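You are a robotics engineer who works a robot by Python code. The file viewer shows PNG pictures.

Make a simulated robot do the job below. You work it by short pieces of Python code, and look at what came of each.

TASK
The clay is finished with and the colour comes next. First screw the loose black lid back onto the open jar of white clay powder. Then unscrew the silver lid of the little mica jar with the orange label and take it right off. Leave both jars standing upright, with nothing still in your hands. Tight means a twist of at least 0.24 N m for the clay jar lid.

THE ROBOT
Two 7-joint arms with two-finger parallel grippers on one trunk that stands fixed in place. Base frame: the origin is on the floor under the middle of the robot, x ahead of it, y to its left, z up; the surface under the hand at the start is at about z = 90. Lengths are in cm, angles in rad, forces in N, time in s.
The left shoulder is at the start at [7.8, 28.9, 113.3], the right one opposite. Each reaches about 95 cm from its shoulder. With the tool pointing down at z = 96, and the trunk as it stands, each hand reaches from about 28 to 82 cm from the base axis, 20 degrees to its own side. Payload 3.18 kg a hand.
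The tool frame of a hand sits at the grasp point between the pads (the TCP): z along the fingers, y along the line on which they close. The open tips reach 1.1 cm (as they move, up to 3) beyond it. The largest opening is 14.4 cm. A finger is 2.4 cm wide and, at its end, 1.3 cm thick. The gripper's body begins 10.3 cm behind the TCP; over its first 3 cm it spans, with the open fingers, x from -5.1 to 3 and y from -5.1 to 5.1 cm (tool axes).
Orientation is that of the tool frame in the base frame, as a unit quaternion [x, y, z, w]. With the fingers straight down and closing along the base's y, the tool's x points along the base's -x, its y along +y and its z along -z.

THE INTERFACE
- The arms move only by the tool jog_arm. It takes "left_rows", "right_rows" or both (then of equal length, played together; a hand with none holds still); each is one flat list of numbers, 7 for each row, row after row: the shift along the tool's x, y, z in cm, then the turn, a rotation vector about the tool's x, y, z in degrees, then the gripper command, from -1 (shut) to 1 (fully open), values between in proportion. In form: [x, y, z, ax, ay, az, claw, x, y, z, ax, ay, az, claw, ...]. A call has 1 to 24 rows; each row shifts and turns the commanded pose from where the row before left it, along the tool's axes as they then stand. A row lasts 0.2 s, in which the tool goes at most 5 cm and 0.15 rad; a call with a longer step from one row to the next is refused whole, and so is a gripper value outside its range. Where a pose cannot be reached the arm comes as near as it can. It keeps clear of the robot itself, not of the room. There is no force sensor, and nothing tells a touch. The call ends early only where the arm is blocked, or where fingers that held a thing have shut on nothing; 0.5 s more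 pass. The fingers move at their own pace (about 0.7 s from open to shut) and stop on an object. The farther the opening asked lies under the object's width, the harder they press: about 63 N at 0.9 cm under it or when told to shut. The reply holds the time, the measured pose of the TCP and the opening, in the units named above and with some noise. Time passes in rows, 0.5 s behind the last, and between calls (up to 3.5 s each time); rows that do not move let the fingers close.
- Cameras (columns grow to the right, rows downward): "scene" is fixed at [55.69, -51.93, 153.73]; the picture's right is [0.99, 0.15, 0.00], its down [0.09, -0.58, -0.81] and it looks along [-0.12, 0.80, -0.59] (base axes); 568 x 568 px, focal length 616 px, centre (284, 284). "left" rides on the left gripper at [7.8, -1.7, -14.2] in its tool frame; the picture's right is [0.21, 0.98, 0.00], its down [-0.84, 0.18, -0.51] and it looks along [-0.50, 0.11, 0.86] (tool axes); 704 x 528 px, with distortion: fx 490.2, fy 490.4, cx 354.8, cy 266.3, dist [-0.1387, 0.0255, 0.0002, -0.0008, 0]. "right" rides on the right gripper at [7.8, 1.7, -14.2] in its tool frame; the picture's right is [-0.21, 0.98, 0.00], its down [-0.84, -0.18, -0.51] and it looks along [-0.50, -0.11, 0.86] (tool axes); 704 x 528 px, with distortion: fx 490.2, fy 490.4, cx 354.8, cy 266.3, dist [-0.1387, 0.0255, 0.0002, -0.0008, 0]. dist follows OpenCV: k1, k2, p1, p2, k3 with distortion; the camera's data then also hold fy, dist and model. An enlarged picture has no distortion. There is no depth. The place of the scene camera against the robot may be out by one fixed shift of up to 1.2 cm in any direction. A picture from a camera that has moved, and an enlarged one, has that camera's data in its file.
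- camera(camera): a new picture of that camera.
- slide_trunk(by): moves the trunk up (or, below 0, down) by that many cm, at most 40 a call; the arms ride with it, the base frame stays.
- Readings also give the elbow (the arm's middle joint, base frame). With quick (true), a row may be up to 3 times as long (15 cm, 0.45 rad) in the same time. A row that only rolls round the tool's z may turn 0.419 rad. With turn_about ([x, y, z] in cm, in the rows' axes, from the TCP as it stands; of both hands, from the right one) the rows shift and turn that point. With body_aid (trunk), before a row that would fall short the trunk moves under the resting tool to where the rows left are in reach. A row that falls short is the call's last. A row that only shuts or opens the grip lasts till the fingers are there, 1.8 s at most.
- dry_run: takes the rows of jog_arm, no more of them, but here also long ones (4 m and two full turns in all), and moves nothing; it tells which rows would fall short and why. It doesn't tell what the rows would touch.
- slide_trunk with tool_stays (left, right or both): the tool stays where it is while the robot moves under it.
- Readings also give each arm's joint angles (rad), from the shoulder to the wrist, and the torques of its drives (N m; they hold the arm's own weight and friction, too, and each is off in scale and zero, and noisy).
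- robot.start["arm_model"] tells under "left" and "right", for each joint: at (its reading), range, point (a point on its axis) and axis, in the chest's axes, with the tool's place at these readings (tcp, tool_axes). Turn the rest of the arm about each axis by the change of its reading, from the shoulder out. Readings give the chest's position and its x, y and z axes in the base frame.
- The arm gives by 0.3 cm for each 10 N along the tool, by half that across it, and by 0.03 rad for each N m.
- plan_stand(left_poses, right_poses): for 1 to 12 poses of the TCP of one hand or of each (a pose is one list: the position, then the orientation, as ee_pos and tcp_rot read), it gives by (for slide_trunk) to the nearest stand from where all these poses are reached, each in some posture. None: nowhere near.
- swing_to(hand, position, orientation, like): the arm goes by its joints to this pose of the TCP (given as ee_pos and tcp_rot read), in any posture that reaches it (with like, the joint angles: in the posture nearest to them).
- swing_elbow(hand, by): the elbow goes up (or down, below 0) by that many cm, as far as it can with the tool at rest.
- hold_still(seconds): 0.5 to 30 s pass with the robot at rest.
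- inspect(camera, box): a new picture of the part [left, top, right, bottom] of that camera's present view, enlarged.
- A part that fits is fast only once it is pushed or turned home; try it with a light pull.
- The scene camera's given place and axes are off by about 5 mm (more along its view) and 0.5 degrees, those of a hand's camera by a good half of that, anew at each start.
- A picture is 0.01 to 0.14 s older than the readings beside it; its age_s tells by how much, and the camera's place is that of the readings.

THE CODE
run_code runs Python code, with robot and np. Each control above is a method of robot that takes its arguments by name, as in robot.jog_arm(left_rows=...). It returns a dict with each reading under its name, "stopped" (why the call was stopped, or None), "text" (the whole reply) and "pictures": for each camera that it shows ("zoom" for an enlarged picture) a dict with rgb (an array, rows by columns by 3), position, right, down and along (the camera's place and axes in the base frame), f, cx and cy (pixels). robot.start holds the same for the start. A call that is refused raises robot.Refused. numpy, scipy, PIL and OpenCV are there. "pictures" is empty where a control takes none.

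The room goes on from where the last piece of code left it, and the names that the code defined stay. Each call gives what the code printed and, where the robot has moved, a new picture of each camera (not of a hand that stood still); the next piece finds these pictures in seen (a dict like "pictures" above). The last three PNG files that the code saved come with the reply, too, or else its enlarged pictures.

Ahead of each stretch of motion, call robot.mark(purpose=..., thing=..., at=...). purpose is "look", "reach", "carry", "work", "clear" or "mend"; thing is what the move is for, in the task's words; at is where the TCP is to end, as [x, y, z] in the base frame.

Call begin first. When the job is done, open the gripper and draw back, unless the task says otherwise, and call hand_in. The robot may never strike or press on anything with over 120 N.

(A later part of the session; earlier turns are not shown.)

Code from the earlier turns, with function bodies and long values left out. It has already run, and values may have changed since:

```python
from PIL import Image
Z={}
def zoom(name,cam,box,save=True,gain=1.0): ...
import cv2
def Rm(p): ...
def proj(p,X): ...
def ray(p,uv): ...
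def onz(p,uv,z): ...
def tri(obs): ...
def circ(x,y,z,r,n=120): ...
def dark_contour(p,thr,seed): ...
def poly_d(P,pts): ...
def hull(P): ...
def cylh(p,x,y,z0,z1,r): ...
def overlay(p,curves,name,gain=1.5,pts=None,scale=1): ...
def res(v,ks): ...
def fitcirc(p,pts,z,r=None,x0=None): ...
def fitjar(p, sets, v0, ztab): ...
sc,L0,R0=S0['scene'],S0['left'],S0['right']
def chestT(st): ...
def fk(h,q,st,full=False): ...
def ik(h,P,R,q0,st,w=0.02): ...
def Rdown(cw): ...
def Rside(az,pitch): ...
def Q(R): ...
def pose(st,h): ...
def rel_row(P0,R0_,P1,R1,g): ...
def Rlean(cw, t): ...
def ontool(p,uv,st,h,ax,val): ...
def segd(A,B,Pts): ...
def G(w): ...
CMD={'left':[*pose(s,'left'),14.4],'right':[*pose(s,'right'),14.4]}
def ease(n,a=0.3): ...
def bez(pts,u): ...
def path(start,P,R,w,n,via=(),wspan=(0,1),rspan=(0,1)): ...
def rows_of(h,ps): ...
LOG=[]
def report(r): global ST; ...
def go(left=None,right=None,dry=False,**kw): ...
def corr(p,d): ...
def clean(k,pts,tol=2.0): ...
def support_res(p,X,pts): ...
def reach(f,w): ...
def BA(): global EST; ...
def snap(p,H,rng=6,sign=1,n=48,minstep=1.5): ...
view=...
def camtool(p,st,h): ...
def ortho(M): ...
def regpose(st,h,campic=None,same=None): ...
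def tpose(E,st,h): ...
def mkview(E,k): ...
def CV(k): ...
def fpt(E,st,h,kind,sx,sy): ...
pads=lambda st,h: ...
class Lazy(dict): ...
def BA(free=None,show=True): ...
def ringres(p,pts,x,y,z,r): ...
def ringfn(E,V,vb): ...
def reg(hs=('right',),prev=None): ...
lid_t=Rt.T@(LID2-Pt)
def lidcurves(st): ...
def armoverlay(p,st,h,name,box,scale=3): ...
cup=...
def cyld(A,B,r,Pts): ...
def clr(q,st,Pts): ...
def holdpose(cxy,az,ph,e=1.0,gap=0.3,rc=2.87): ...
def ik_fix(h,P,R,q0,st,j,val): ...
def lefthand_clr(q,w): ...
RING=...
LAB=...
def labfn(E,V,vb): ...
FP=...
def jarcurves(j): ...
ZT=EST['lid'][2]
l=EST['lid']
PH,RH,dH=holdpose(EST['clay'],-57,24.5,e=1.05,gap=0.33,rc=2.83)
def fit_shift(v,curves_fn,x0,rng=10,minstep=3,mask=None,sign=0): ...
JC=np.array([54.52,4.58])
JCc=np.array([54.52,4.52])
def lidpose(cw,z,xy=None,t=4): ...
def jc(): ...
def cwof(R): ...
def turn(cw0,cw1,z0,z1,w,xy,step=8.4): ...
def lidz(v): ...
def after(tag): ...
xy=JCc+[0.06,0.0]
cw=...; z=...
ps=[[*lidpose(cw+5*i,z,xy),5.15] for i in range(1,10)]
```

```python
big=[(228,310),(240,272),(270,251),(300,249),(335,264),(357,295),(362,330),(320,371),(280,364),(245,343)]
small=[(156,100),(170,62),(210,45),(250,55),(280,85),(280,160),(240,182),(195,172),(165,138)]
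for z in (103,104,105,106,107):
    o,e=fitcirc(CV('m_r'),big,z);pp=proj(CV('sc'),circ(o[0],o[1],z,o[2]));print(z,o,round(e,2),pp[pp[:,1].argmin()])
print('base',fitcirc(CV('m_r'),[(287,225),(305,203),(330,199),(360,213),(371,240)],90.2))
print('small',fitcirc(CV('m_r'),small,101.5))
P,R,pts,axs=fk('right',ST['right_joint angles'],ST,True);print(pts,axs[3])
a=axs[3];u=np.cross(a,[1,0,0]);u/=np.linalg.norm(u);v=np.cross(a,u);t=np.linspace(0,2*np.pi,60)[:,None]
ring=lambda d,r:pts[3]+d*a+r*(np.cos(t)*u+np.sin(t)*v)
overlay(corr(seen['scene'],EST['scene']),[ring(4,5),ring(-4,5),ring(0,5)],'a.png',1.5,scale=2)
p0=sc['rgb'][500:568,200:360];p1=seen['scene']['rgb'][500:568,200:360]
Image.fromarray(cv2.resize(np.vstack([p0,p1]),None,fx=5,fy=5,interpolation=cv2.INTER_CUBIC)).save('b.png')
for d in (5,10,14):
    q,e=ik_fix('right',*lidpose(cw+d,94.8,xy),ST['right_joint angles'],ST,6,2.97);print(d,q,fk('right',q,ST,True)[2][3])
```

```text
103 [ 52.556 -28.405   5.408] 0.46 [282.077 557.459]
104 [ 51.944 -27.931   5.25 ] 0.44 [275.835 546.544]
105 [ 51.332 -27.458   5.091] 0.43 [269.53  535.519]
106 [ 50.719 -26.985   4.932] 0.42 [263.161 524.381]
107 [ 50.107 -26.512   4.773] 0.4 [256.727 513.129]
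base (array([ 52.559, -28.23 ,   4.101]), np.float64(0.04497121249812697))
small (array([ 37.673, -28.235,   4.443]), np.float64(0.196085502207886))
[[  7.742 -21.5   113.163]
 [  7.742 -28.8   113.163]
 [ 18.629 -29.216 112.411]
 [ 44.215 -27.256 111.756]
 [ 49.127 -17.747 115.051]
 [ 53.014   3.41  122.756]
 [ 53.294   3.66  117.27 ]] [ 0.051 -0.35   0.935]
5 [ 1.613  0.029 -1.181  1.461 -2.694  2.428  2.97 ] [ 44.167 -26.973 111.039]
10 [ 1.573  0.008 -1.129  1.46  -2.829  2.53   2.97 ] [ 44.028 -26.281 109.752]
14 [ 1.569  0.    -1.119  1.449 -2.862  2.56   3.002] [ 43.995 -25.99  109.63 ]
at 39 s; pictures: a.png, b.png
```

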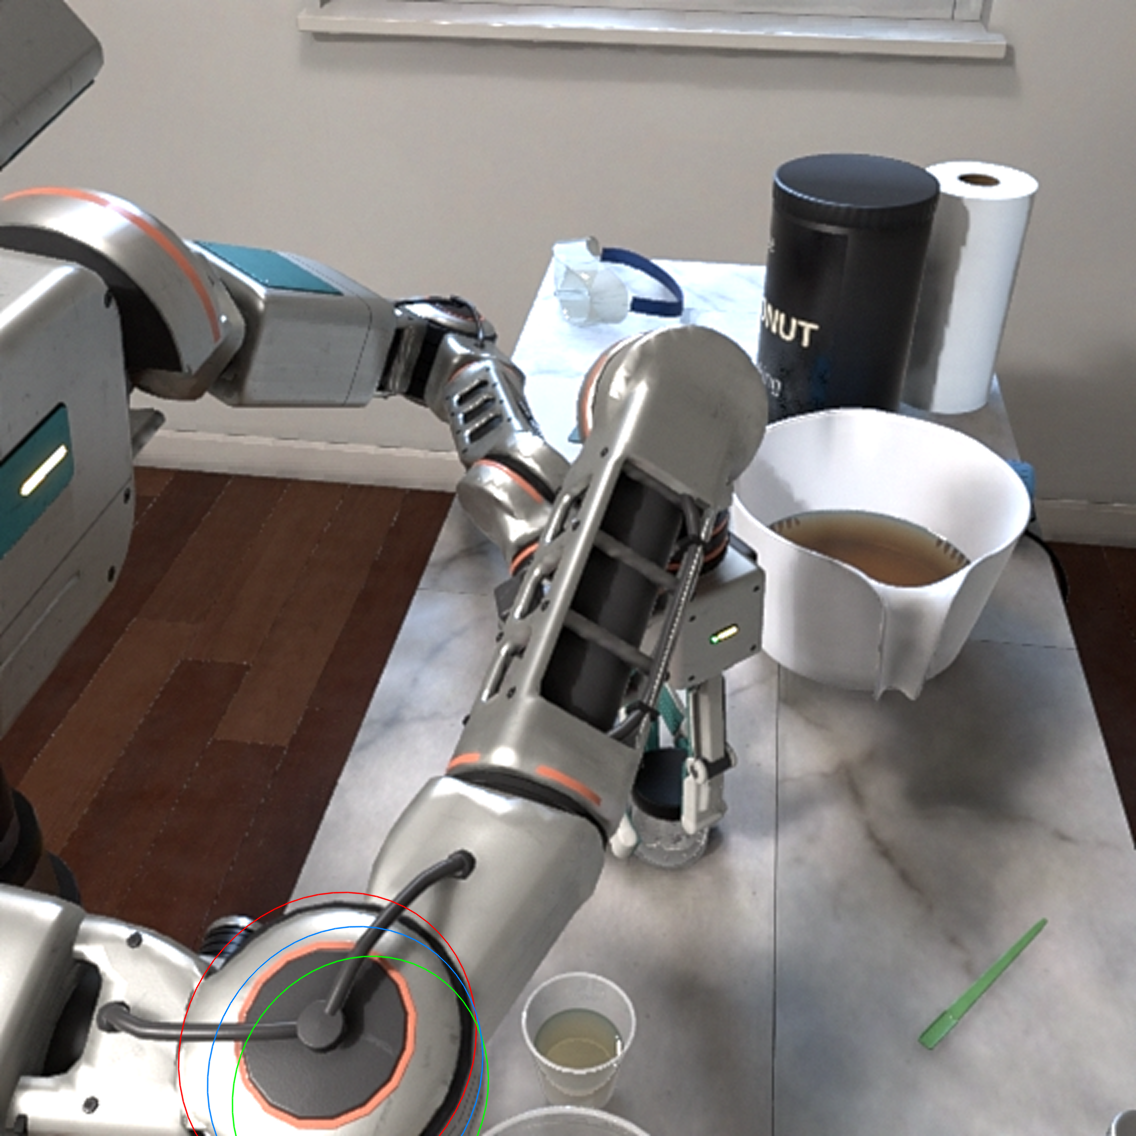

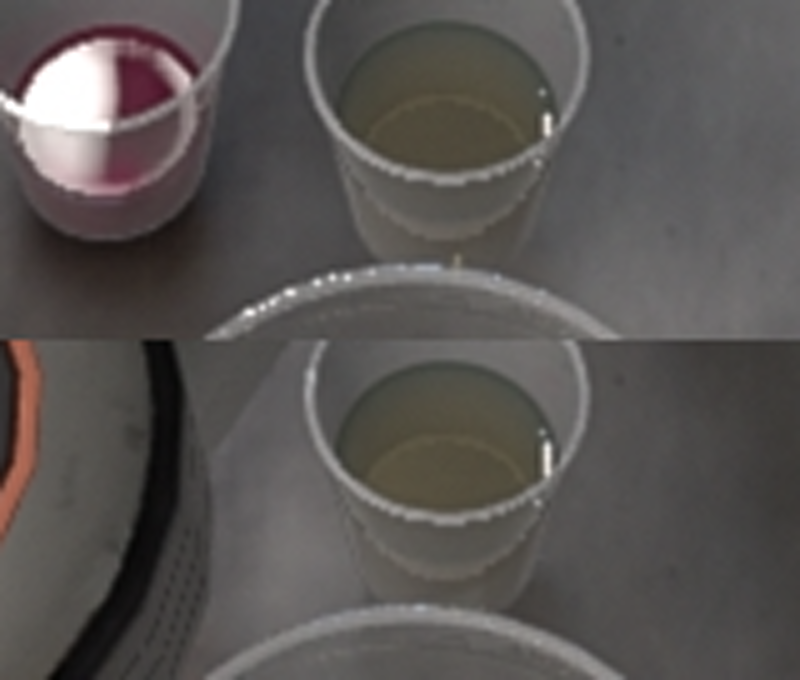

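```python
def dpose(cw,ztip,xy,t=0):
    R=Rlean(cw,t);return np.array([xy[0],xy[1],ztip])-2.84*R[:,2],R
ps=[[*lidpose(320,94.76,xy),6.5],[*lidpose(320,94.9,xy),6.5]]
for cw_,zt,t in zip([316,308,300,292,284,276,268,260,255],[95.3,95.4,95.4,95.4,95.35,95.25,95.1,95.0,94.97],[3.5,3,2.4,1.8,1.2,0.6,0,0,0]): ps.append([*dpose(cw_,zt,xy,t),6.5])
ps+=[[*dpose(255,94.97,xy),6.5],[*dpose(255,94.97,xy),5.1],[*dpose(255,94.97,xy),5.1]]
ps+=[[*dpose(260,94.96,xy),5.1],[*dpose(265,94.95,xy),5.1]]
d=robot.dry_run(right_rows=rows_of('right',ps))['text'];print(d)
if 'every row' in d:
    robot.mark(purpose='work',thing='black lid',at=[float(x) for x in ps[-1][0]])
    r=go(right=ps);cw=265
    lag=(cw-cwof(pose(r,'right')[1])+180)%360-180;print('cw',cw,'lag',lag,'tq7',r['right_joint torques'][6])
    ST16=ST;after('16');print(lidz('l16')[:2]);view('r16rib','right',[270,135,440,230]);
```

```text
every row is in reach
t 43.3 stopped None chest [5.8, 0.07, 113.43]
left [53.53  6.19 92.5 ] err [ 0.002 -0.13  -0.066] rot err deg [-0.254 -0.036 -0.595] w 5.28 
   q [1.018, 0.918, -1.129, 2.274, -2.513, 0.721, 0.213] tq [15.54, 4.63, 7.96, 2.89, 0.04, -1.2, 0.12] elbow [27.58, 55.73, 98.85]
right [54.42  4.64 97.71] err [-0.16  0.12 -0.08] rot err deg [0.    0.    0.676] w 5.46 
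   q [1.768, 0.026, -1.384, 1.365, -2.33, 2.213, 2.033] tq [27.02, 1.51, 6.85, -0.23, -0.19, -0.07, 0.28] elbow [44.24, -26.98, 116.1]
cw 265 lag 0.6762375583358562 tq7 0.28
lid [54.504  4.639 94.71 ] cw -95.62381286036971 fk [54.449  4.695 97.643]
(array([94.785]), np.float64(0.004028554570822962))
at 43 s; pictures: scene, right, l16.png, s16.png
```

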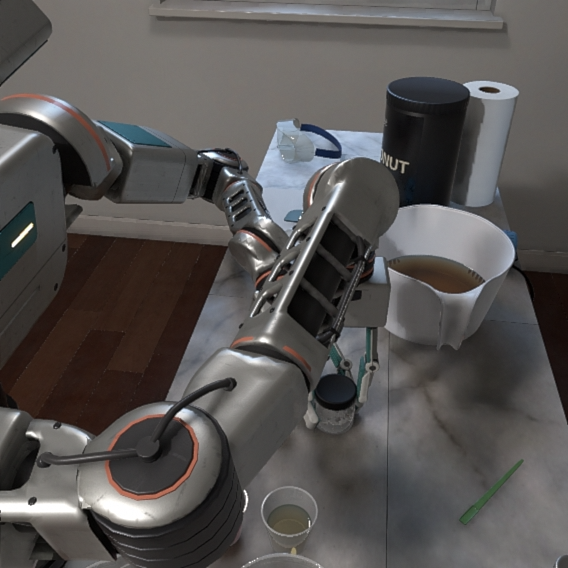

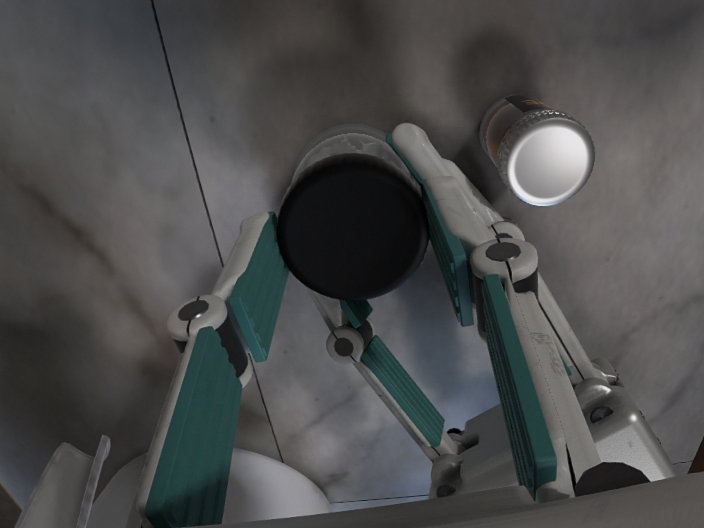

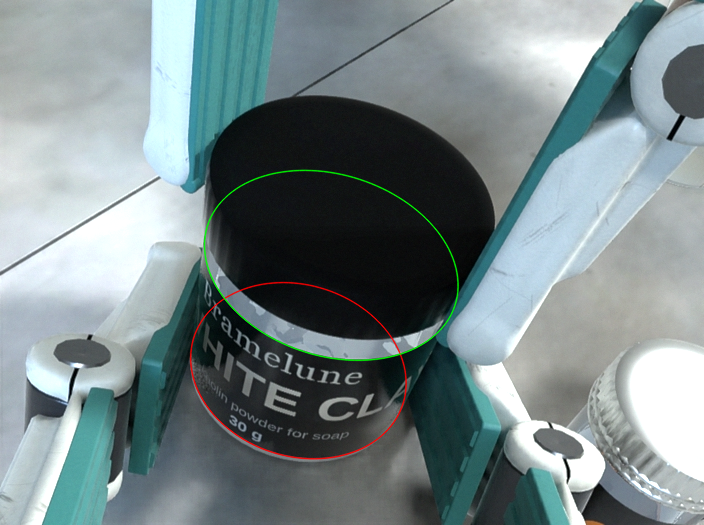

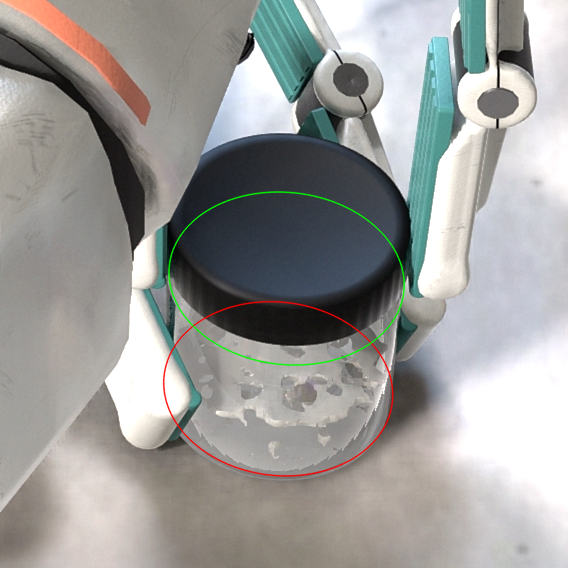

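```python
ps=[[*dpose(a,94.97,xy),5.1] for a in (269,274,278)]
r=go(right=ps);cw=278
lag=(cw-cwof(pose(r,'right')[1])+180)%360-180;print('cw',cw,'lag',lag,'tq7',r['right_joint torques'][6])
ST17=ST;after('17');print(lidz('l17')[:2]);view('r17rib','right',[270,135,440,230])
Image.fromarray(np.clip(np.vstack([Z['r16rib']['rgb'][80:410],Z['r17rib']['rgb'][80:410]]).astype(float)*4,0,255).astype('uint8')).save('rib.png')
```

```text
t 44.4 stopped None chest [5.81, 0.08, 113.42]
left [53.34  6.18 92.55] err [-0.188 -0.14  -0.016] rot err deg [-0.377 -0.032 -1.619] w 5.28 
   q [1.031, 0.925, -1.143, 2.264, -2.456, 0.693, 0.178] tq [15.56, 4.34, 7.95, 2.42, -0.02, -1.17, 0.4] elbow [27.56, 56.2, 99.43]
right [54.39  4.55 97.69] err [-0.19  0.03 -0.12] rot err deg [-0.237  0.098  2.085] w 5.52 
   q [1.752, 0.024, -1.363, 1.367, -2.367, 2.243, 2.22] tq [29.01, 1.53, 7.17, -1.35, -0.49, -0.03, 0.96] elbow [44.3, -26.43, 115.59]
cw 278 lag 2.084953097120433 tq7 0.96
lid [54.396  4.593 94.672] cw -84.10964987213032 fk [54.39   4.65  97.605]
(array([94.741]), np.float64(1.452740949325431))
at 44 s; pictures: scene, right, l17.png, s17.png, rib.png
```

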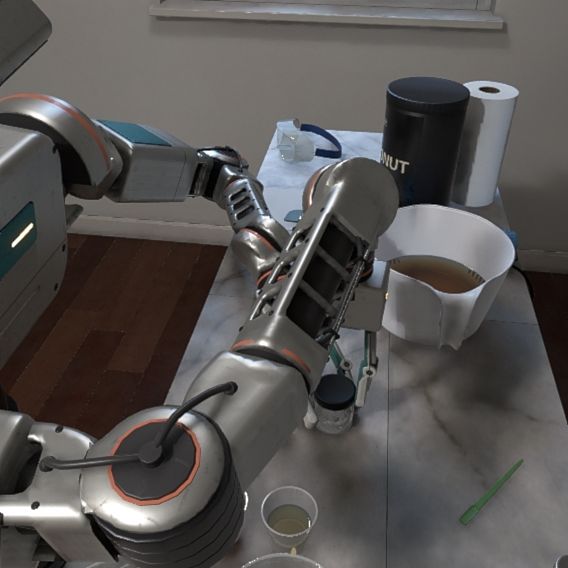

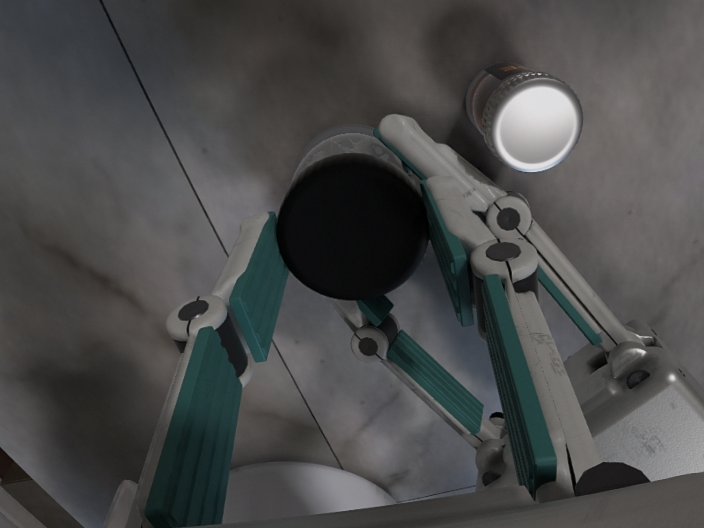

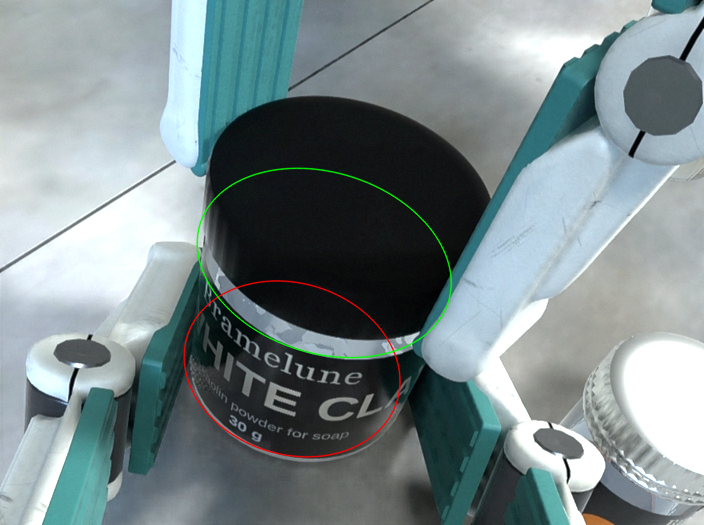

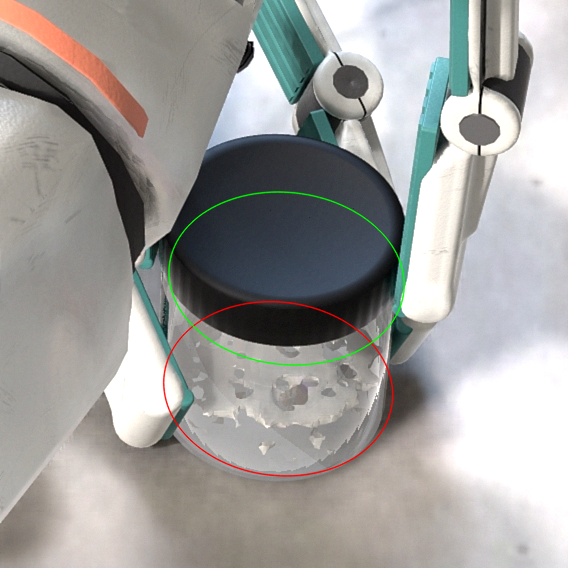

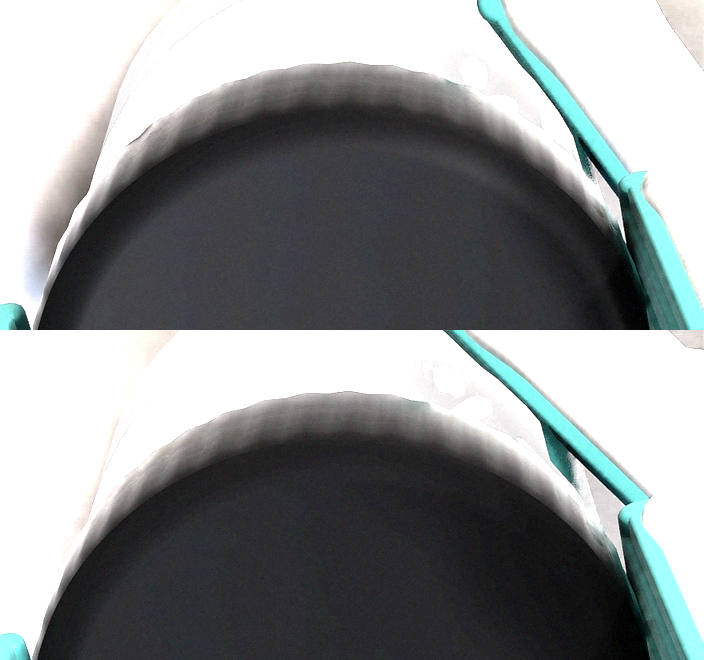

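```python
from scipy.interpolate import CubicSpline,PchipInterpolator
m=EST['mica'];MC=m[:2].copy()
PM,RM,dM=holdpose(m,-66,18,e=0.9,gap=0.22,rc=2.78)
def fingerpts(P,R,w):
    rc=reach(EST['fin'],w);out=[]
    for sy in (1,-1):
        out+=[[x,sy*y,z] for x in (-1.25,0,1.25) for y in (w/2-0.08,w/2+0.7,w/2+1.5) for z in np.linspace(rc-5.7,rc+0.05,20)]
        out+=[[x,sy*(w/2+1.455+0.9*np.cos(a)),rc-6.05+0.9*np.sin(a)] for x in (-1.35,0,1.35) for a in np.linspace(0,6.28,16)]
    return P+np.array(out)@R.T
def jar_clr(P,R,w):
    F=fingerpts(P,R,w);return np.round([cyld(np.array([*JC,ZT]),np.array([*JC,96.0]),2.7,F),cyld(np.array([*MC,ZT]),np.array([*MC,94.85]),1.78,F),F[:,2].min()-ZT],2)
def spline(keys,n):
    K=np.array(keys,float);t=np.r_[0,np.cumsum(np.linalg.norm(np.diff(K[:,:3],axis=0),axis=1))];f=PchipInterpolator(t,K);return f(ease(n,0.25)*t[-1])
Pl,Rl,_=CMD['left'];tip0=Pl+2.8*Rl[:,2];tip1=PM+2.8*RM[:,2]+[0.03,0.1,0.2];lat=np.array([-0.839,-0.545,0])
keys=[[*tip0,-57,24.5,6.2],[*(tip0-3*dH+[0,0,1.2]),-57,24.5,6.2],[*(tip0-5.7*dH+0.5*lat+[0,0,2.2]),-57.5,24,5.9],[*(tip0-6.7*dH+3.6*lat+[0,0,2.3]),-63,21.5,5.2],[*(tip1-2.6*dM-0.25*lat+[0,0,1.1]),-66,18.5,4.9],[*(tip1-1.3*dM+[0,0,0.5]),-66,18,4.8],[*tip1,-66,18,4.8]]
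psl=[[k[:3]-2.8*Rside(k[3],k[4])[:,2],Rside(k[3],k[4]),k[5]] for k in spline(keys,18)]
q=np.array(ST16['left_joint angles'])
for P,R,w in psl:
    q,e=ik('left',P,R,q,ST);pts=fk('left',q,ST,True)[2];print(P,round(w,1),np.round(q[3:6],2),round(e,2),'el',np.round(pts[3],1),clr(q,ST,cup),jar_clr(P,R,w))
for cw_ in (276,):
    q,e=ik('right',*dpose(cw_,94,MC),ST16['right_joint angles'],ST);print(q,fk('right',q,ST,True)[2][3])
```

```text
[53.472  6.427 92.616] 6.2 [ 2.28 -2.53  0.74] 0.0 el [27.5 56.2 98.8] [1.3 2.5 3.5] [0.19 0.6  0.32]
[53.299  6.744 92.765] 6.2 [ 2.29 -2.52  0.73] 0.0 el [27.2 56.5 99. ] [1.4 2.3 3.2] [0.17 0.84 0.47]
[52.993  7.262 93.009] 6.2 [ 2.3  -2.51  0.73] 0.0 el [26.8 57.  99.4] [1.6 2.1 2.8] [0.14 0.96 0.71]
[52.534  7.966 93.345] 6.2 [ 2.32 -2.49  0.72] 0.0 el [26.2 57.6 99.9] [1.9 1.9 2.3] [0.25 0.96 1.05]
[51.897  8.832 93.765] 6.2 [ 2.35 -2.47  0.71] 0.0 el [ 25.3  58.4 100.6] [2.4 1.9 2.2] [0.75 0.9  1.47]
[51.216  9.834 94.242] 6.1 [ 2.37 -2.43  0.69] 0.0 el [ 24.3  59.3 101.4] [2.9 2.1 2.2] [1.53 0.91 1.95]
[50.46  10.693 94.654] 6.0 [ 2.4  -2.4   0.66] 0.0 el [ 23.3  60.2 102.1] [3.3 2.5 2.1] [2.35 1.16 2.37]
[49.548 10.828 94.763] 5.8 [ 2.42 -2.4   0.64] 0.0 el [ 22.6  60.6 102.4] [3.8 2.9 2.4] [2.46 1.06 2.49]
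[48.407 10.634 94.771] 5.5 [ 2.43 -2.34  0.59] 0.0 el [ 22.   60.9 102.8] [3.8 2.8 2.5] [2.47 1.06 2.53]
[47.339 10.293 94.745] 5.3 [ 2.43 -2.27  0.53] 0.0 el [ 21.6  61.2 103.1] [3.8 2.7 2.6] [2.56 1.37 2.54]
[46.532  9.772 94.607] 5.1 [ 2.44 -2.26  0.49] 0.0 el [ 21.5  61.2 102.9] [3.9 2.8 2.8] [2.4  1.34 2.44]
[45.784  8.887 94.176] 5.0 [ 2.44 -2.28  0.46] 0.0 el [ 21.6  60.9 102.2] [4.1 3.2 3.3] [2.22 1.11 2.06]
[45.344  7.861 93.653] 4.9 [ 2.44 -2.32  0.45] 0.0 el [ 21.9  60.4 101.1] [4.4 3.6 3.7] [2.04 0.96 1.58]
[45.44   6.849 93.171] 4.8 [ 2.43 -2.38  0.47] 0.0 el [22.5 59.6 99.8] [4.6 4.  4. ] [1.65 0.63 1.12]
[45.699  6.049 92.804] 4.8 [ 2.41 -2.41  0.48] 0.0 el [23.  59.  98.9] [4.7 4.2 4.1] [1.29 0.5  0.75]
[45.935  5.496 92.57 ] 4.8 [ 2.4  -2.43  0.5 ] 0.0 el [23.4 58.5 98.4] [4.6 4.3 4.3] [1.07 0.5  0.52]
[46.101  5.17  92.435] 4.8 [ 2.4  -2.44  0.5 ] 0.0 el [23.7 58.2 98.1] [4.6 4.4 4.4] [0.95 0.48 0.39]
[46.16   5.062 92.391] 4.8 [ 2.39 -2.45  0.51] 0.0 el [23.8 58.1 98. ] [4.6 4.5 4.4] [0.91 0.47 0.34]
[ 1.687  0.103 -1.312  1.688 -2.404  2.309  2.414] [ 44.32  -29.498 113.352]
at 44 s; pictures: none, as the robot has not moved
```

```python
tip1=PM+2.8*RM[:,2]+[0.08,0.1,0.2]
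keys=[[*tip0,-57,24.5,6.2],[*(tip0-3*dH+0.1*lat+[0,0,1.2]),-57,24.5,6.2],[*(tip0-5.7*dH+0.5*lat+[0,0,2.2]),-57.5,24,5.9],[*(tip0-6.7*dH+3.6*lat+[0,0,2.3]),-63,21.5,5.2],[*(tip1-2.6*dM-0.15*lat+[0,0,1.1]),-66,18.5,4.8],[*(tip1-1.3*dM+[0,0,0.5]),-66,18,4.8],[*tip1,-66,18,4.8]]
psl=[[k[:3]-2.8*Rside(k[3],k[4])[:,2],Rside(k[3],k[4]),k[5]] for k in spline(keys,18)]
for i,p_ in enumerate(psl): p_[2]=6.2 if i<7 else 5.5 if i<9 else 4.8
# release
L1=[[Pl,Rl,4.7]]*3+[[Pl,Rl,6.2]]*2
R1_=[[*dpose(277,94.95,xy),6.6],[*dpose(276,95.0,xy),6.6],[*dpose(276,95.5,xy),6.6],[*dpose(276,96.4,xy),6.6],[*dpose(276,96.9,xy),6.6]]
mxy=MC+[0.02,-0.05]
kr=[[*xy,96.9],[xy[0]-1.2,xy[1]-0.3,97.5],[50.5,3.6,97.6],[mxy[0]+0.5,mxy[1]+0.05,97.0],[*mxy,95.7]]
psr=[[*dpose(276,96.9,xy),6.6]]*3+[[*dpose(276,k[2],k[:2]),6.6 if i<4 else 4.7] for i,k in enumerate(spline(kr,15))]
d=robot.dry_run(left_rows=rows_of('left',L1+psl),right_rows=rows_of('right',R1_+psr))['text'];print(d)
if 'every row' in d:
    robot.mark(purpose='clear',thing='black lid',at=[float(x) for x in R1_[-1][0]])
    r=go(left=L1,right=R1_)
    if not r['stopped'] and r['left_grip_width']>6:
        ST18=ST;reg(('left','right'));view('s18','scene',[285,350,385,450]);view('l18','left',[180,30,580,340])
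        robot.mark(purpose='reach',thing='little mica jar with the orange label',at=[float(x) for x in psl[-1][0]])
        r=go(left=psl,right=psr);ST19=ST;reg(('left','right'));print(pads(ST,'left'),pads(ST,'right'))
        for k,cam,box in (('r19','right',[200,60,520,300]),('l19','left',[170,60,550,360]),('s19','scene',[235,335,365,465])):
            overlay(view(k,cam,box),jarcurves('mica')+pads(ST,'left')+pads(ST,'right'),k+'.png',1.9)
```

```text
every row is in reach
t 46.2 stopped None chest [5.8, 0.07, 113.43]
left [53.43  6.32 92.48] err [-0.098  0.    -0.086] rot err deg [-0.276 -0.032  0.19 ] w 6.16 
   q [1.009, 0.915, -1.122, 2.281, -2.541, 0.738, 0.232] tq [15.12, 4.68, 7.93, 2.59, -0.24, -1.19, -0.03] elbow [27.33, 55.95, 98.51]
right [54.43  4.6  99.68] err [-0.15  0.08 -0.06] rot err deg [-0.23   0.256 -0.   ] w 6.61 
   q [1.778, 0.014, -1.342, 1.342, -2.381, 2.29, 2.183] tq [29.16, 1.32, 6.97, -0.29, 0.18, -0.1, -0.02] elbow [44.36, -26.11, 116.83]
t 50.2 stopped None chest [5.78, 0.07, 113.49]
left [46.23  4.99 92.48] err [ 0.02  -0.072  0.089] rot err deg [-0.056  0.263  0.118] w 4.77 
   q [0.873, 1.0, -1.126, 2.391, -2.447, 0.506, 0.145] tq [13.19, 5.41, 7.38, 3.3, -0.14, -1.16, 0.04] elbow [23.51, 57.86, 97.9]
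right [46.9   3.02 98.44] err [-0.11  0.04 -0.1 ] rot err deg [-0.315  0.179 -0.162] w 4.72 
   q [1.714, 0.093, -1.304, 1.667, -2.393, 2.334, 2.396] tq [25.8, 1.68, 7.11, 0.16, 0.0, -0.19, -0.01] elbow [44.3, -29.32, 114.72]
[array([[45.181,  1.21 , 92.714],
       [44.87 ,  1.879, 90.453],
       [42.504,  6.709, 92.207],
       [42.814,  6.039, 94.468]]), array([[49.619,  3.195, 92.691],
       [49.308,  3.864, 90.43 ],
       [47.302,  8.854, 92.182],
       [47.613,  8.185, 94.443]])] [array([[ 44.425,   2.14 ,  95.53 ],
       [ 44.681,   4.504,  95.517],
       [ 44.499,   4.556, 101.171],
       [ 44.243,   2.191, 101.184]]), array([[ 49.208,   1.622,  95.521],
       [ 49.464,   3.986,  95.507],
       [ 49.675,   3.995, 101.16 ],
       [ 49.419,   1.631, 101.174]])]
at 50 s; pictures: scene, right, left, r19.png, l19.png, s19.png
```

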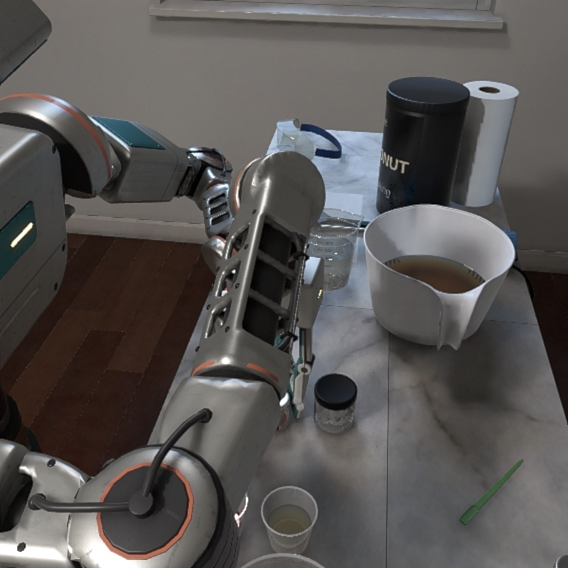

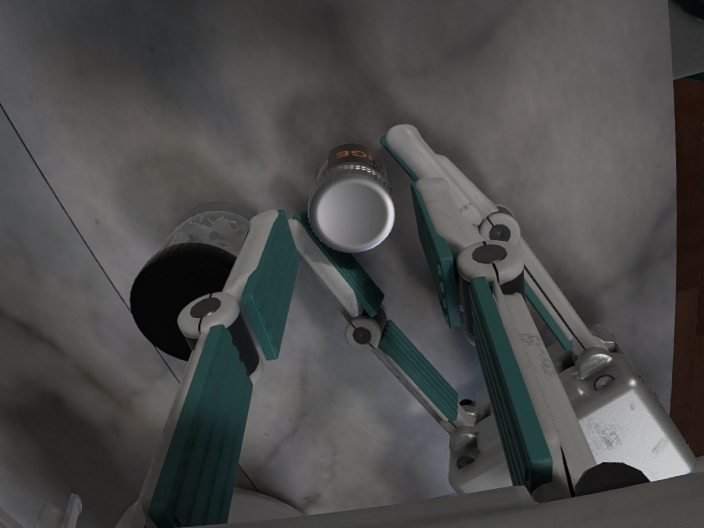

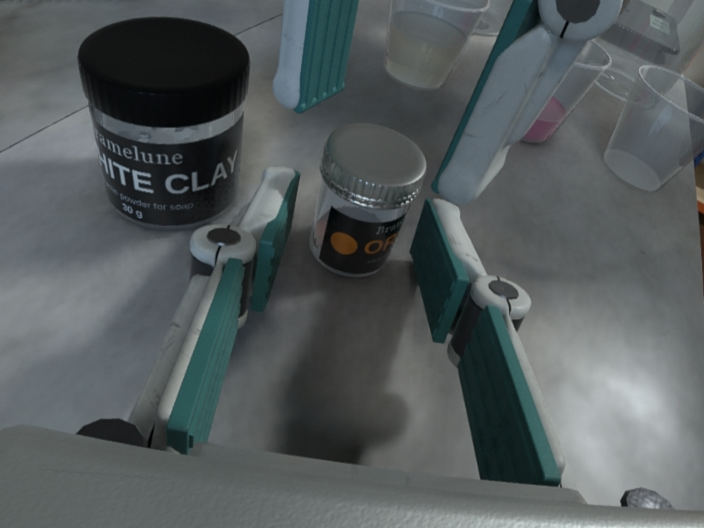

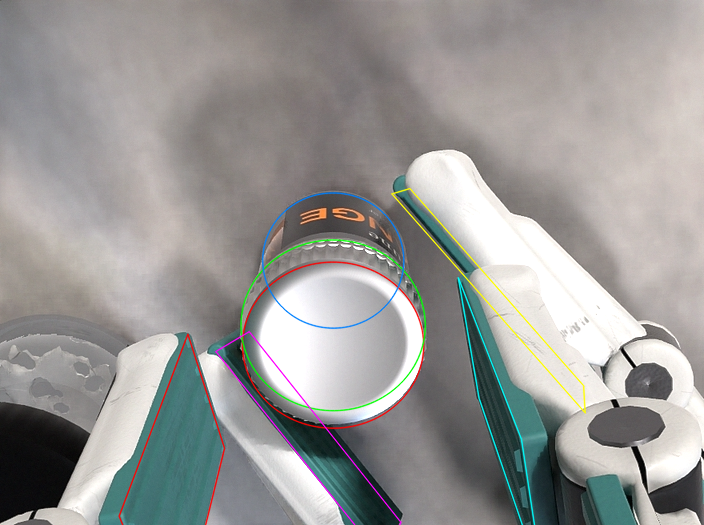

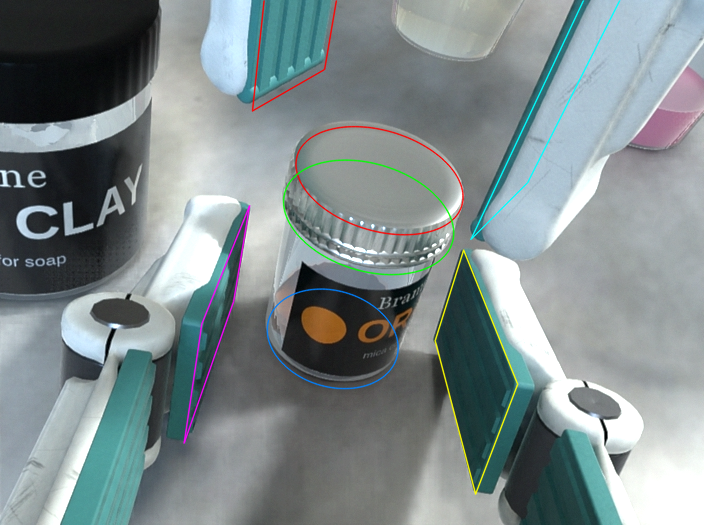

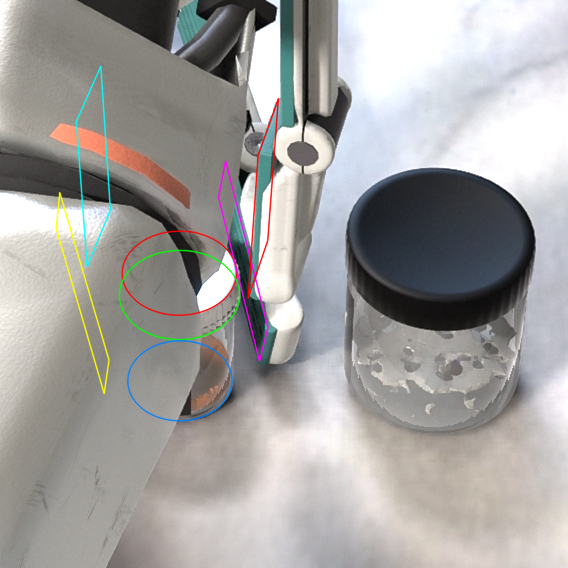

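```python
RING+=[('mica','top','l19',[(296,160),(312,131),(355,121),(410,133),(450,162),(464,196),(445,222),(395,229),(345,215),(308,188)]),('mica','bot','l19',[(268,330),(280,360),(310,379),(345,383),(380,372),(396,352)]),
('mica','top','r19',[(246,345),(265,292),(335,263),(400,288),(423,345),(395,405),(335,426),(272,402)])]
LAB+=[('mica',3,4,'l19',[(284,205),(305,240),(345,262),(390,271),(430,262),(452,240)]),('mica',3,4,'r19',[(300,245),(335,239),(375,247),(410,277)])]
FP+=[('l19','right','tip',1,-1,(325,63),2),('l19','right','tip',-1,-1,(252,103),2),('l19','right','tip',-1,1,(470,232),2),('r19','left','tip',1,1,(391,190),3),('r19','left','tip',1,-1,(211,347),3),('r19','left','kn',1,1,(648,382),2),('s19','right','kn',1,-1,(304,154),2),
('l19','left','tip',1,-1,(249,205),2),('l19','left','tip',1,1,(463,250),2),('l19','left','kn',1,-1,(119,312),2),('l19','left','kn',1,1,(595,402),2),('r19','right','kn',1,1,(627,427),2),('r19','right','tip',1,-1,(188,334),2),('r19','right','tip',1,1,(458,279),2)]
import io,contextlib
buf=io.StringIO()
with contextlib.redirect_stdout(buf): BA()
print('\n'.join(x for x in buf.getvalue().split('\n') if any(k in x for k in ('19','@50','mica [','lab [','lid [','fin [','reach'))))
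print(pads(ST,'left'),pads(ST,'right'))
for h in ('left','right'): print(h,tpose(EST,ST,h)[0]-CMD[h][0])
overlay(view('l19m','left',[270,105,470,285]),jarcurves('mica'),'l19m.png',1.9);
```

```text
mica top s_mica [-2.2 -2.4 -1.7 -2.2  0.1  0.4  0.1 -0.5 -1.7]
mica bot s_mica [ 0.9 -0.3 -0.8 -0.4  1.4]
mica top l19 [-0.1  1.2  1.   0.8 -0.2  0.7  0.9 -0.5 -0.8 -0.4]
mica bot l19 [-0.6  1.6  0.4 -2.4 -3.1 -0.8]
mica top r19 [-2.3 -1.3 -2.2 -0.5 -1.1  0.4 -0.3 -1.3]
lab mica 3 s_mica [-1.   0.   1.4  0.3  0.6]
lab mica 3 l19 [ 0.1  1.2  0.1  0.4 -0.8 -0.1]
lab mica 3 r19 [-0.3 -0.3  0.6 -0.4]
right [ 0.022 -0.195  0.256 -0.023  0.022 -0.546] +- [0.028 0.039 0.054 0.1  ]
fin [1.187 2.83  5.654 1.293 1.465 6.026 6.79  2.535 0.043 0.241] +- [0.009 0.046 0.031 0.019]
lid [71.362  7.68  89.985  1.196  2.714] +- [0.046 0.04  0.06  0.032]
l@0.0 [ 0.018 -0.023 -0.037 -0.015  0.003  0.019] +- [0.046 0.05  0.053 0.087]
mica [46.983  3.045 94.8    1.673  1.567] +- [0.031 0.033 0.051 0.011]
lab [90.463 94.143  2.672 93.875  1.772] +- [0.067 0.057 0.02  0.06 ]
l@50.2 [-0.002 -0.026 -0.087  0.003 -0.002  0.033] +- [0.032 0.042 0.045 0.099]
r@50.2 [ 0.022  0.011  0.053  0.002  0.027 -0.024] +- [0.032 0.035 0.043 0.098]
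reach [0.97, 2.77, 2.83, 2.78]
[array([[45.184,  1.186, 92.624],
       [44.873,  1.853, 90.368],
       [42.502,  6.681, 92.122],
       [42.813,  6.013, 94.379]]), array([[49.615,  3.17 , 92.602],
       [49.304,  3.838, 90.345],
       [47.296,  8.828, 92.098],
       [47.606,  8.16 , 94.355]])] [array([[ 44.448,   2.154,  95.585],
       [ 44.705,   4.514,  95.572],
       [ 44.524,   4.565, 101.226],
       [ 44.268,   2.205, 101.239]]), array([[ 49.225,   1.634,  95.573],
       [ 49.482,   3.994,  95.56 ],
       [ 49.696,   4.002, 101.213],
       [ 49.44 ,   1.643, 101.227]])]
left [-0.061 -0.094 -0.029]
right [-0.036  0.109 -0.14 ]
at 50 s; pictures: l19m.png
```

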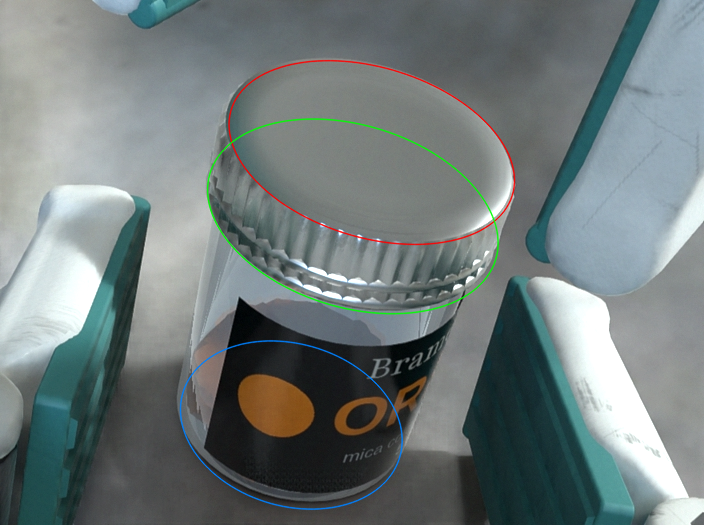

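```python
MC=EST['mica'][:2].copy();ZT=EST['lid'][2]
Pl,Rl,_=CMD['left'];Pl2=Pl+[0,0,-0.17]
L1=[[Pl2,Rl,4.0],[Pl2,Rl,3.3]]+[[Pl2,Rl,2.4]]*3
R1_=[[*dpose(276,z,mxy),4.7] for z in (95.55,95.15,94.65,94.25,94.05)]
d=robot.dry_run(left_rows=rows_of('left',L1),right_rows=rows_of('right',R1_))['text'];print(d)
if 'every row' in d:
    robot.mark(purpose='reach',thing='silver lid',at=[float(x) for x in R1_[-1][0]])
    r=go(left=L1,right=R1_);ST20=ST;reg(('left','right'));print(pads(ST,'left'),pads(ST,'right'))
    for k,cam,box in (('r20','right',[200,80,520,320]),('l20','left',[220,70,530,310])):
        overlay(view(k,cam,box),jarcurves('mica')+pads(ST,'left')+pads(ST,'right'),k+'.png',1.9)
```

```text
every row is in reach
t 51.6 stopped None chest [5.77, 0.07, 113.49]
left [46.06  4.95 92.28] err [-0.15  -0.112  0.059] rot err deg [-0.193  0.051  0.14 ] w 3.19 
   q [0.869, 0.997, -1.124, 2.388, -2.45, 0.503, 0.145] tq [12.37, 5.45, 6.85, 3.27, -0.08, -1.01, 0.03] elbow [23.74, 58.04, 97.98]
right [47.01  2.95 96.86] err [ 0.   -0.03 -0.03] rot err deg [-0.239  0.094 -0.162] w 4.72 
   q [1.684, 0.099, -1.314, 1.682, -2.407, 2.313, 2.41] tq [25.72, 1.4, 7.17, 0.55, 0.12, -0.17, -0.1] elbow [44.32, -29.72, 113.53]
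[array([[45.78 ,  1.569, 92.593],
       [45.474,  2.23 , 90.334],
       [43.09 ,  7.058, 92.07 ],
       [43.396,  6.397, 94.33 ]]), array([[48.767,  2.913, 92.582],
       [48.461,  3.575, 90.323],
       [46.439,  8.566, 92.058],
       [46.745,  7.904, 94.317]])] [array([[44.486,  1.977, 94.002],
       [44.741,  4.337, 93.992],
       [44.554,  4.383, 99.646],
       [44.299,  2.023, 99.656]]), array([[49.263,  1.46 , 93.996],
       [49.519,  3.819, 93.985],
       [49.726,  3.822, 99.639],
       [49.471,  1.462, 99.649]])]
at 52 s; pictures: scene, right, left, r20.png, l20.png
```

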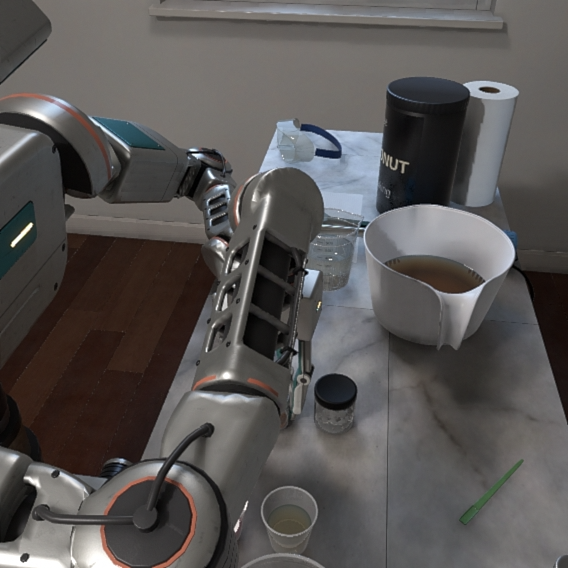

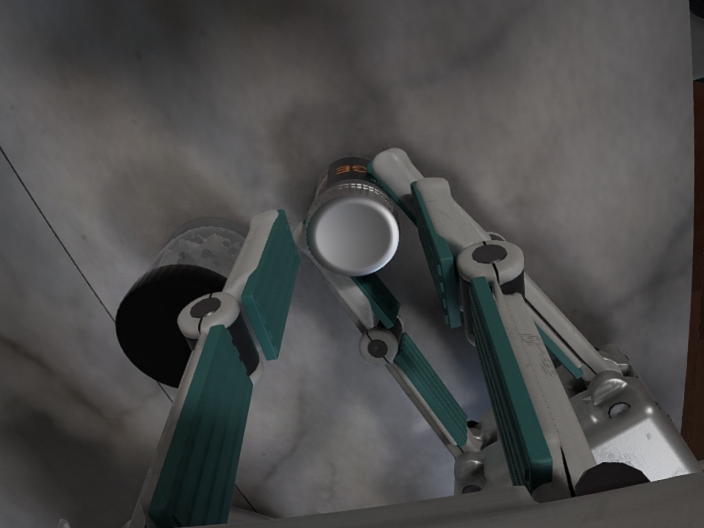

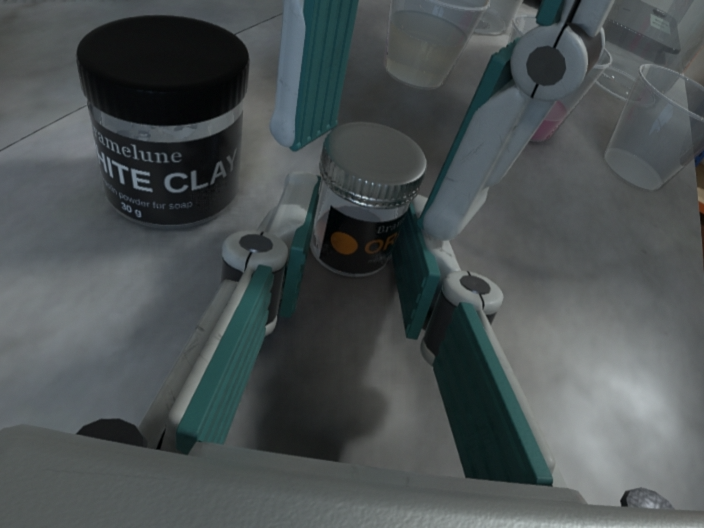

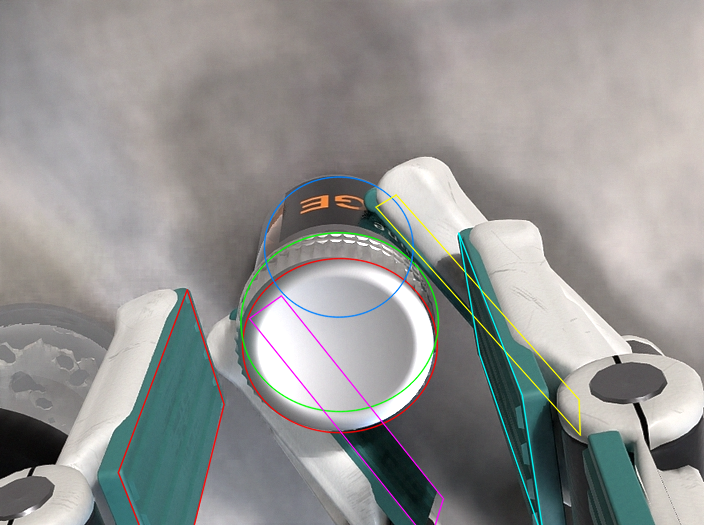

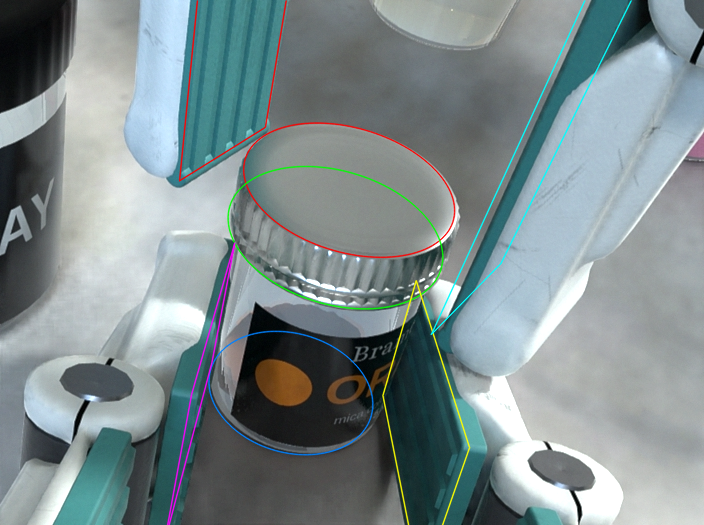

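```python
ps=[[*dpose(276,94.05,mxy),2.9]]*3+[[*dpose(a,94.05+(276-a)*0.3/360,mxy),2.9] for a in (273,267,259,251,243,238)]
robot.mark(purpose='work',thing='silver lid',at=[float(x) for x in ps[-1][0]])
r=go(right=ps);cw=238;z=94.05+38*0.3/360
def after2(tag):
    reg(('left','right'));lag=(cw-cwof(pose(ST,'right')[1])+180)%360-180
    print('cw',cw,'lag',lag,'tq7',ST['right_joint torques'][6],'tips z',pads(ST,'right')[0][0][2],'fk',fk('right',ST['right_joint angles'],ST)[0])
    for k,cam,box in (('r'+tag,'right',[200,80,520,320]),('l'+tag,'left',[220,70,530,310])):
        overlay(view(k,cam,box),jarcurves('mica'),k+'.png',1.9)
ST21=ST;after2('21')
```

```text
t 54.4 stopped None chest [5.78, 0.07, 113.49]
left [46.07  4.92 92.27] err [-0.14  -0.142  0.049] rot err deg [-0.221  0.179  0.047] w 3.15 
   q [0.867, 0.995, -1.124, 2.389, -2.454, 0.506, 0.145] tq [13.39, 6.69, 6.85, 2.82, -0.04, -1.29, -0.06] elbow [23.55, 58.05, 97.7]
right [46.98  3.1  96.87] err [-0.03   0.12  -0.052] rot err deg [ 0.312  0.089 -0.154] w 3.39 
   q [1.752, 0.117, -1.389, 1.686, -2.258, 2.173, 1.834] tq [27.05, 1.69, 6.86, -0.7, 0.32, -0.04, -0.12] elbow [43.76, -30.24, 115.68]
cw 238 lag -0.15396889534156344 tq7 -0.12 tips z 94.06849522699186 fk [46.972  3.184 96.74 ]
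at 54 s; pictures: scene, right, r21.png, l21.png
```

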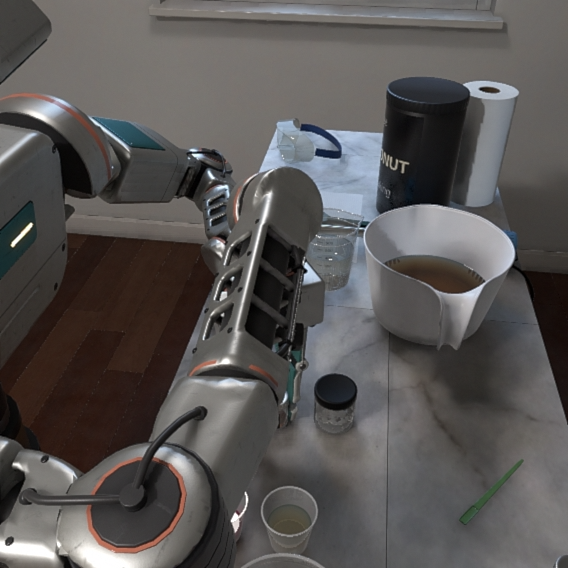

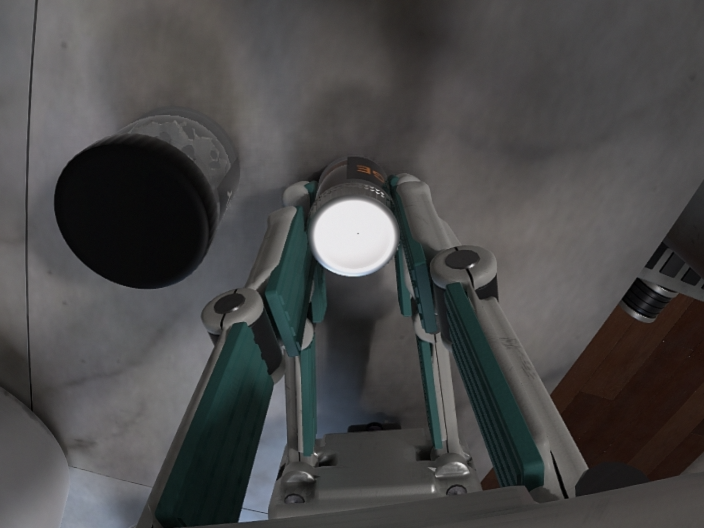

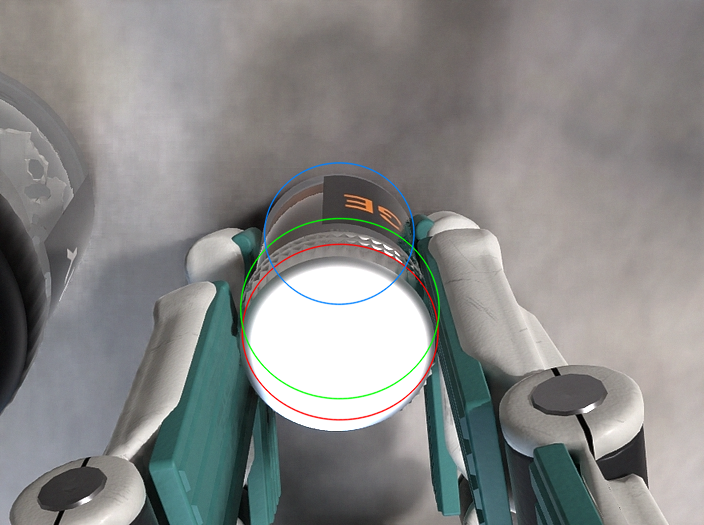

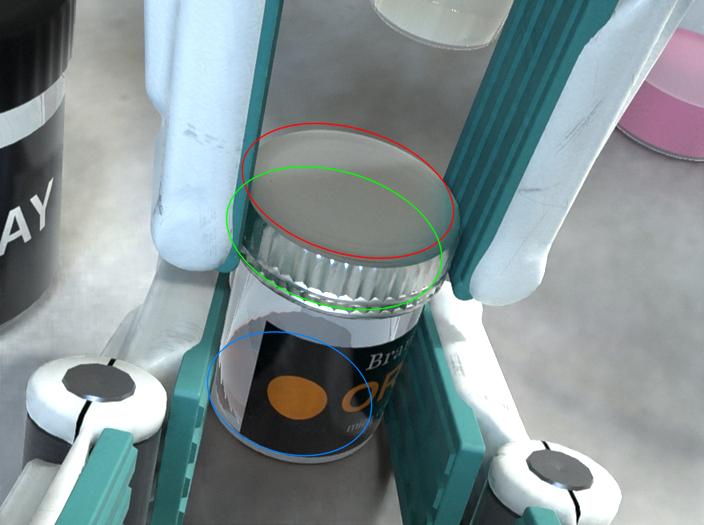

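```python
print([x for x in ST['text'].split('\n') if 'allow' in x])
mxy2=mxy+[-0.03,0.05]
angs=[232,224]+list(np.arange(209,-17,-15.0))+[-24]
ps=[[*dpose(a,z+0.04+(238-a)*0.36/360,mxy2),2.9] for a in angs]
d=robot.dry_run(right_rows=rows_of('right',ps))['text'];print(len(ps),d)
if 'every row' in d:
    robot.mark(purpose='work',thing='silver lid',at=[float(x) for x in ps[-1][0]])
    try:
        r=go(right=ps);cw=angs[-1];z=z+0.04+(238-cw)*0.36/360;ST22=ST;after2('22');print(z,[x for x in ST['text'].split('\n') if 'allow' in x])
    except robot.Refused as e: print('refused',e)
```

```text
["right joints allow a turn about the tool's z of: [1.571, -4.887]"]
19 every row is in reach
t 58.7 stopped None chest [5.81, 0.08, 113.42]
left [46.14  4.8  92.34] err [-0.07  -0.262  0.119] rot err deg [-0.016  0.076 -0.139] w 3.15 
   q [0.874, 0.995, -1.126, 2.389, -2.45, 0.51, 0.141] tq [12.47, 6.95, 7.09, 2.52, -0.16, -1.0, -0.06] elbow [23.64, 57.7, 97.65]
right [46.89  3.12 97.11] err [-0.09   0.09  -0.114] rot err deg [ 0.313  0.184 -0.099] w 3.39 
   q [2.065, 0.122, -1.719, 1.686, -1.747, 1.719, -2.571] tq [26.06, 3.34, 6.06, -2.52, 0.28, 0.38, -0.14] elbow [41.93, -29.94, 125.64]
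cw -24 lag -0.09883413490243242 tq7 -0.14 tips z 94.31468035603217 fk [46.909  3.181 97.02 ]
94.38366666666667 ["right joints allow a turn about the tool's z of: [6.109, -0.349]"]
at 59 s; pictures: scene, right, r22.png, l22.png
```

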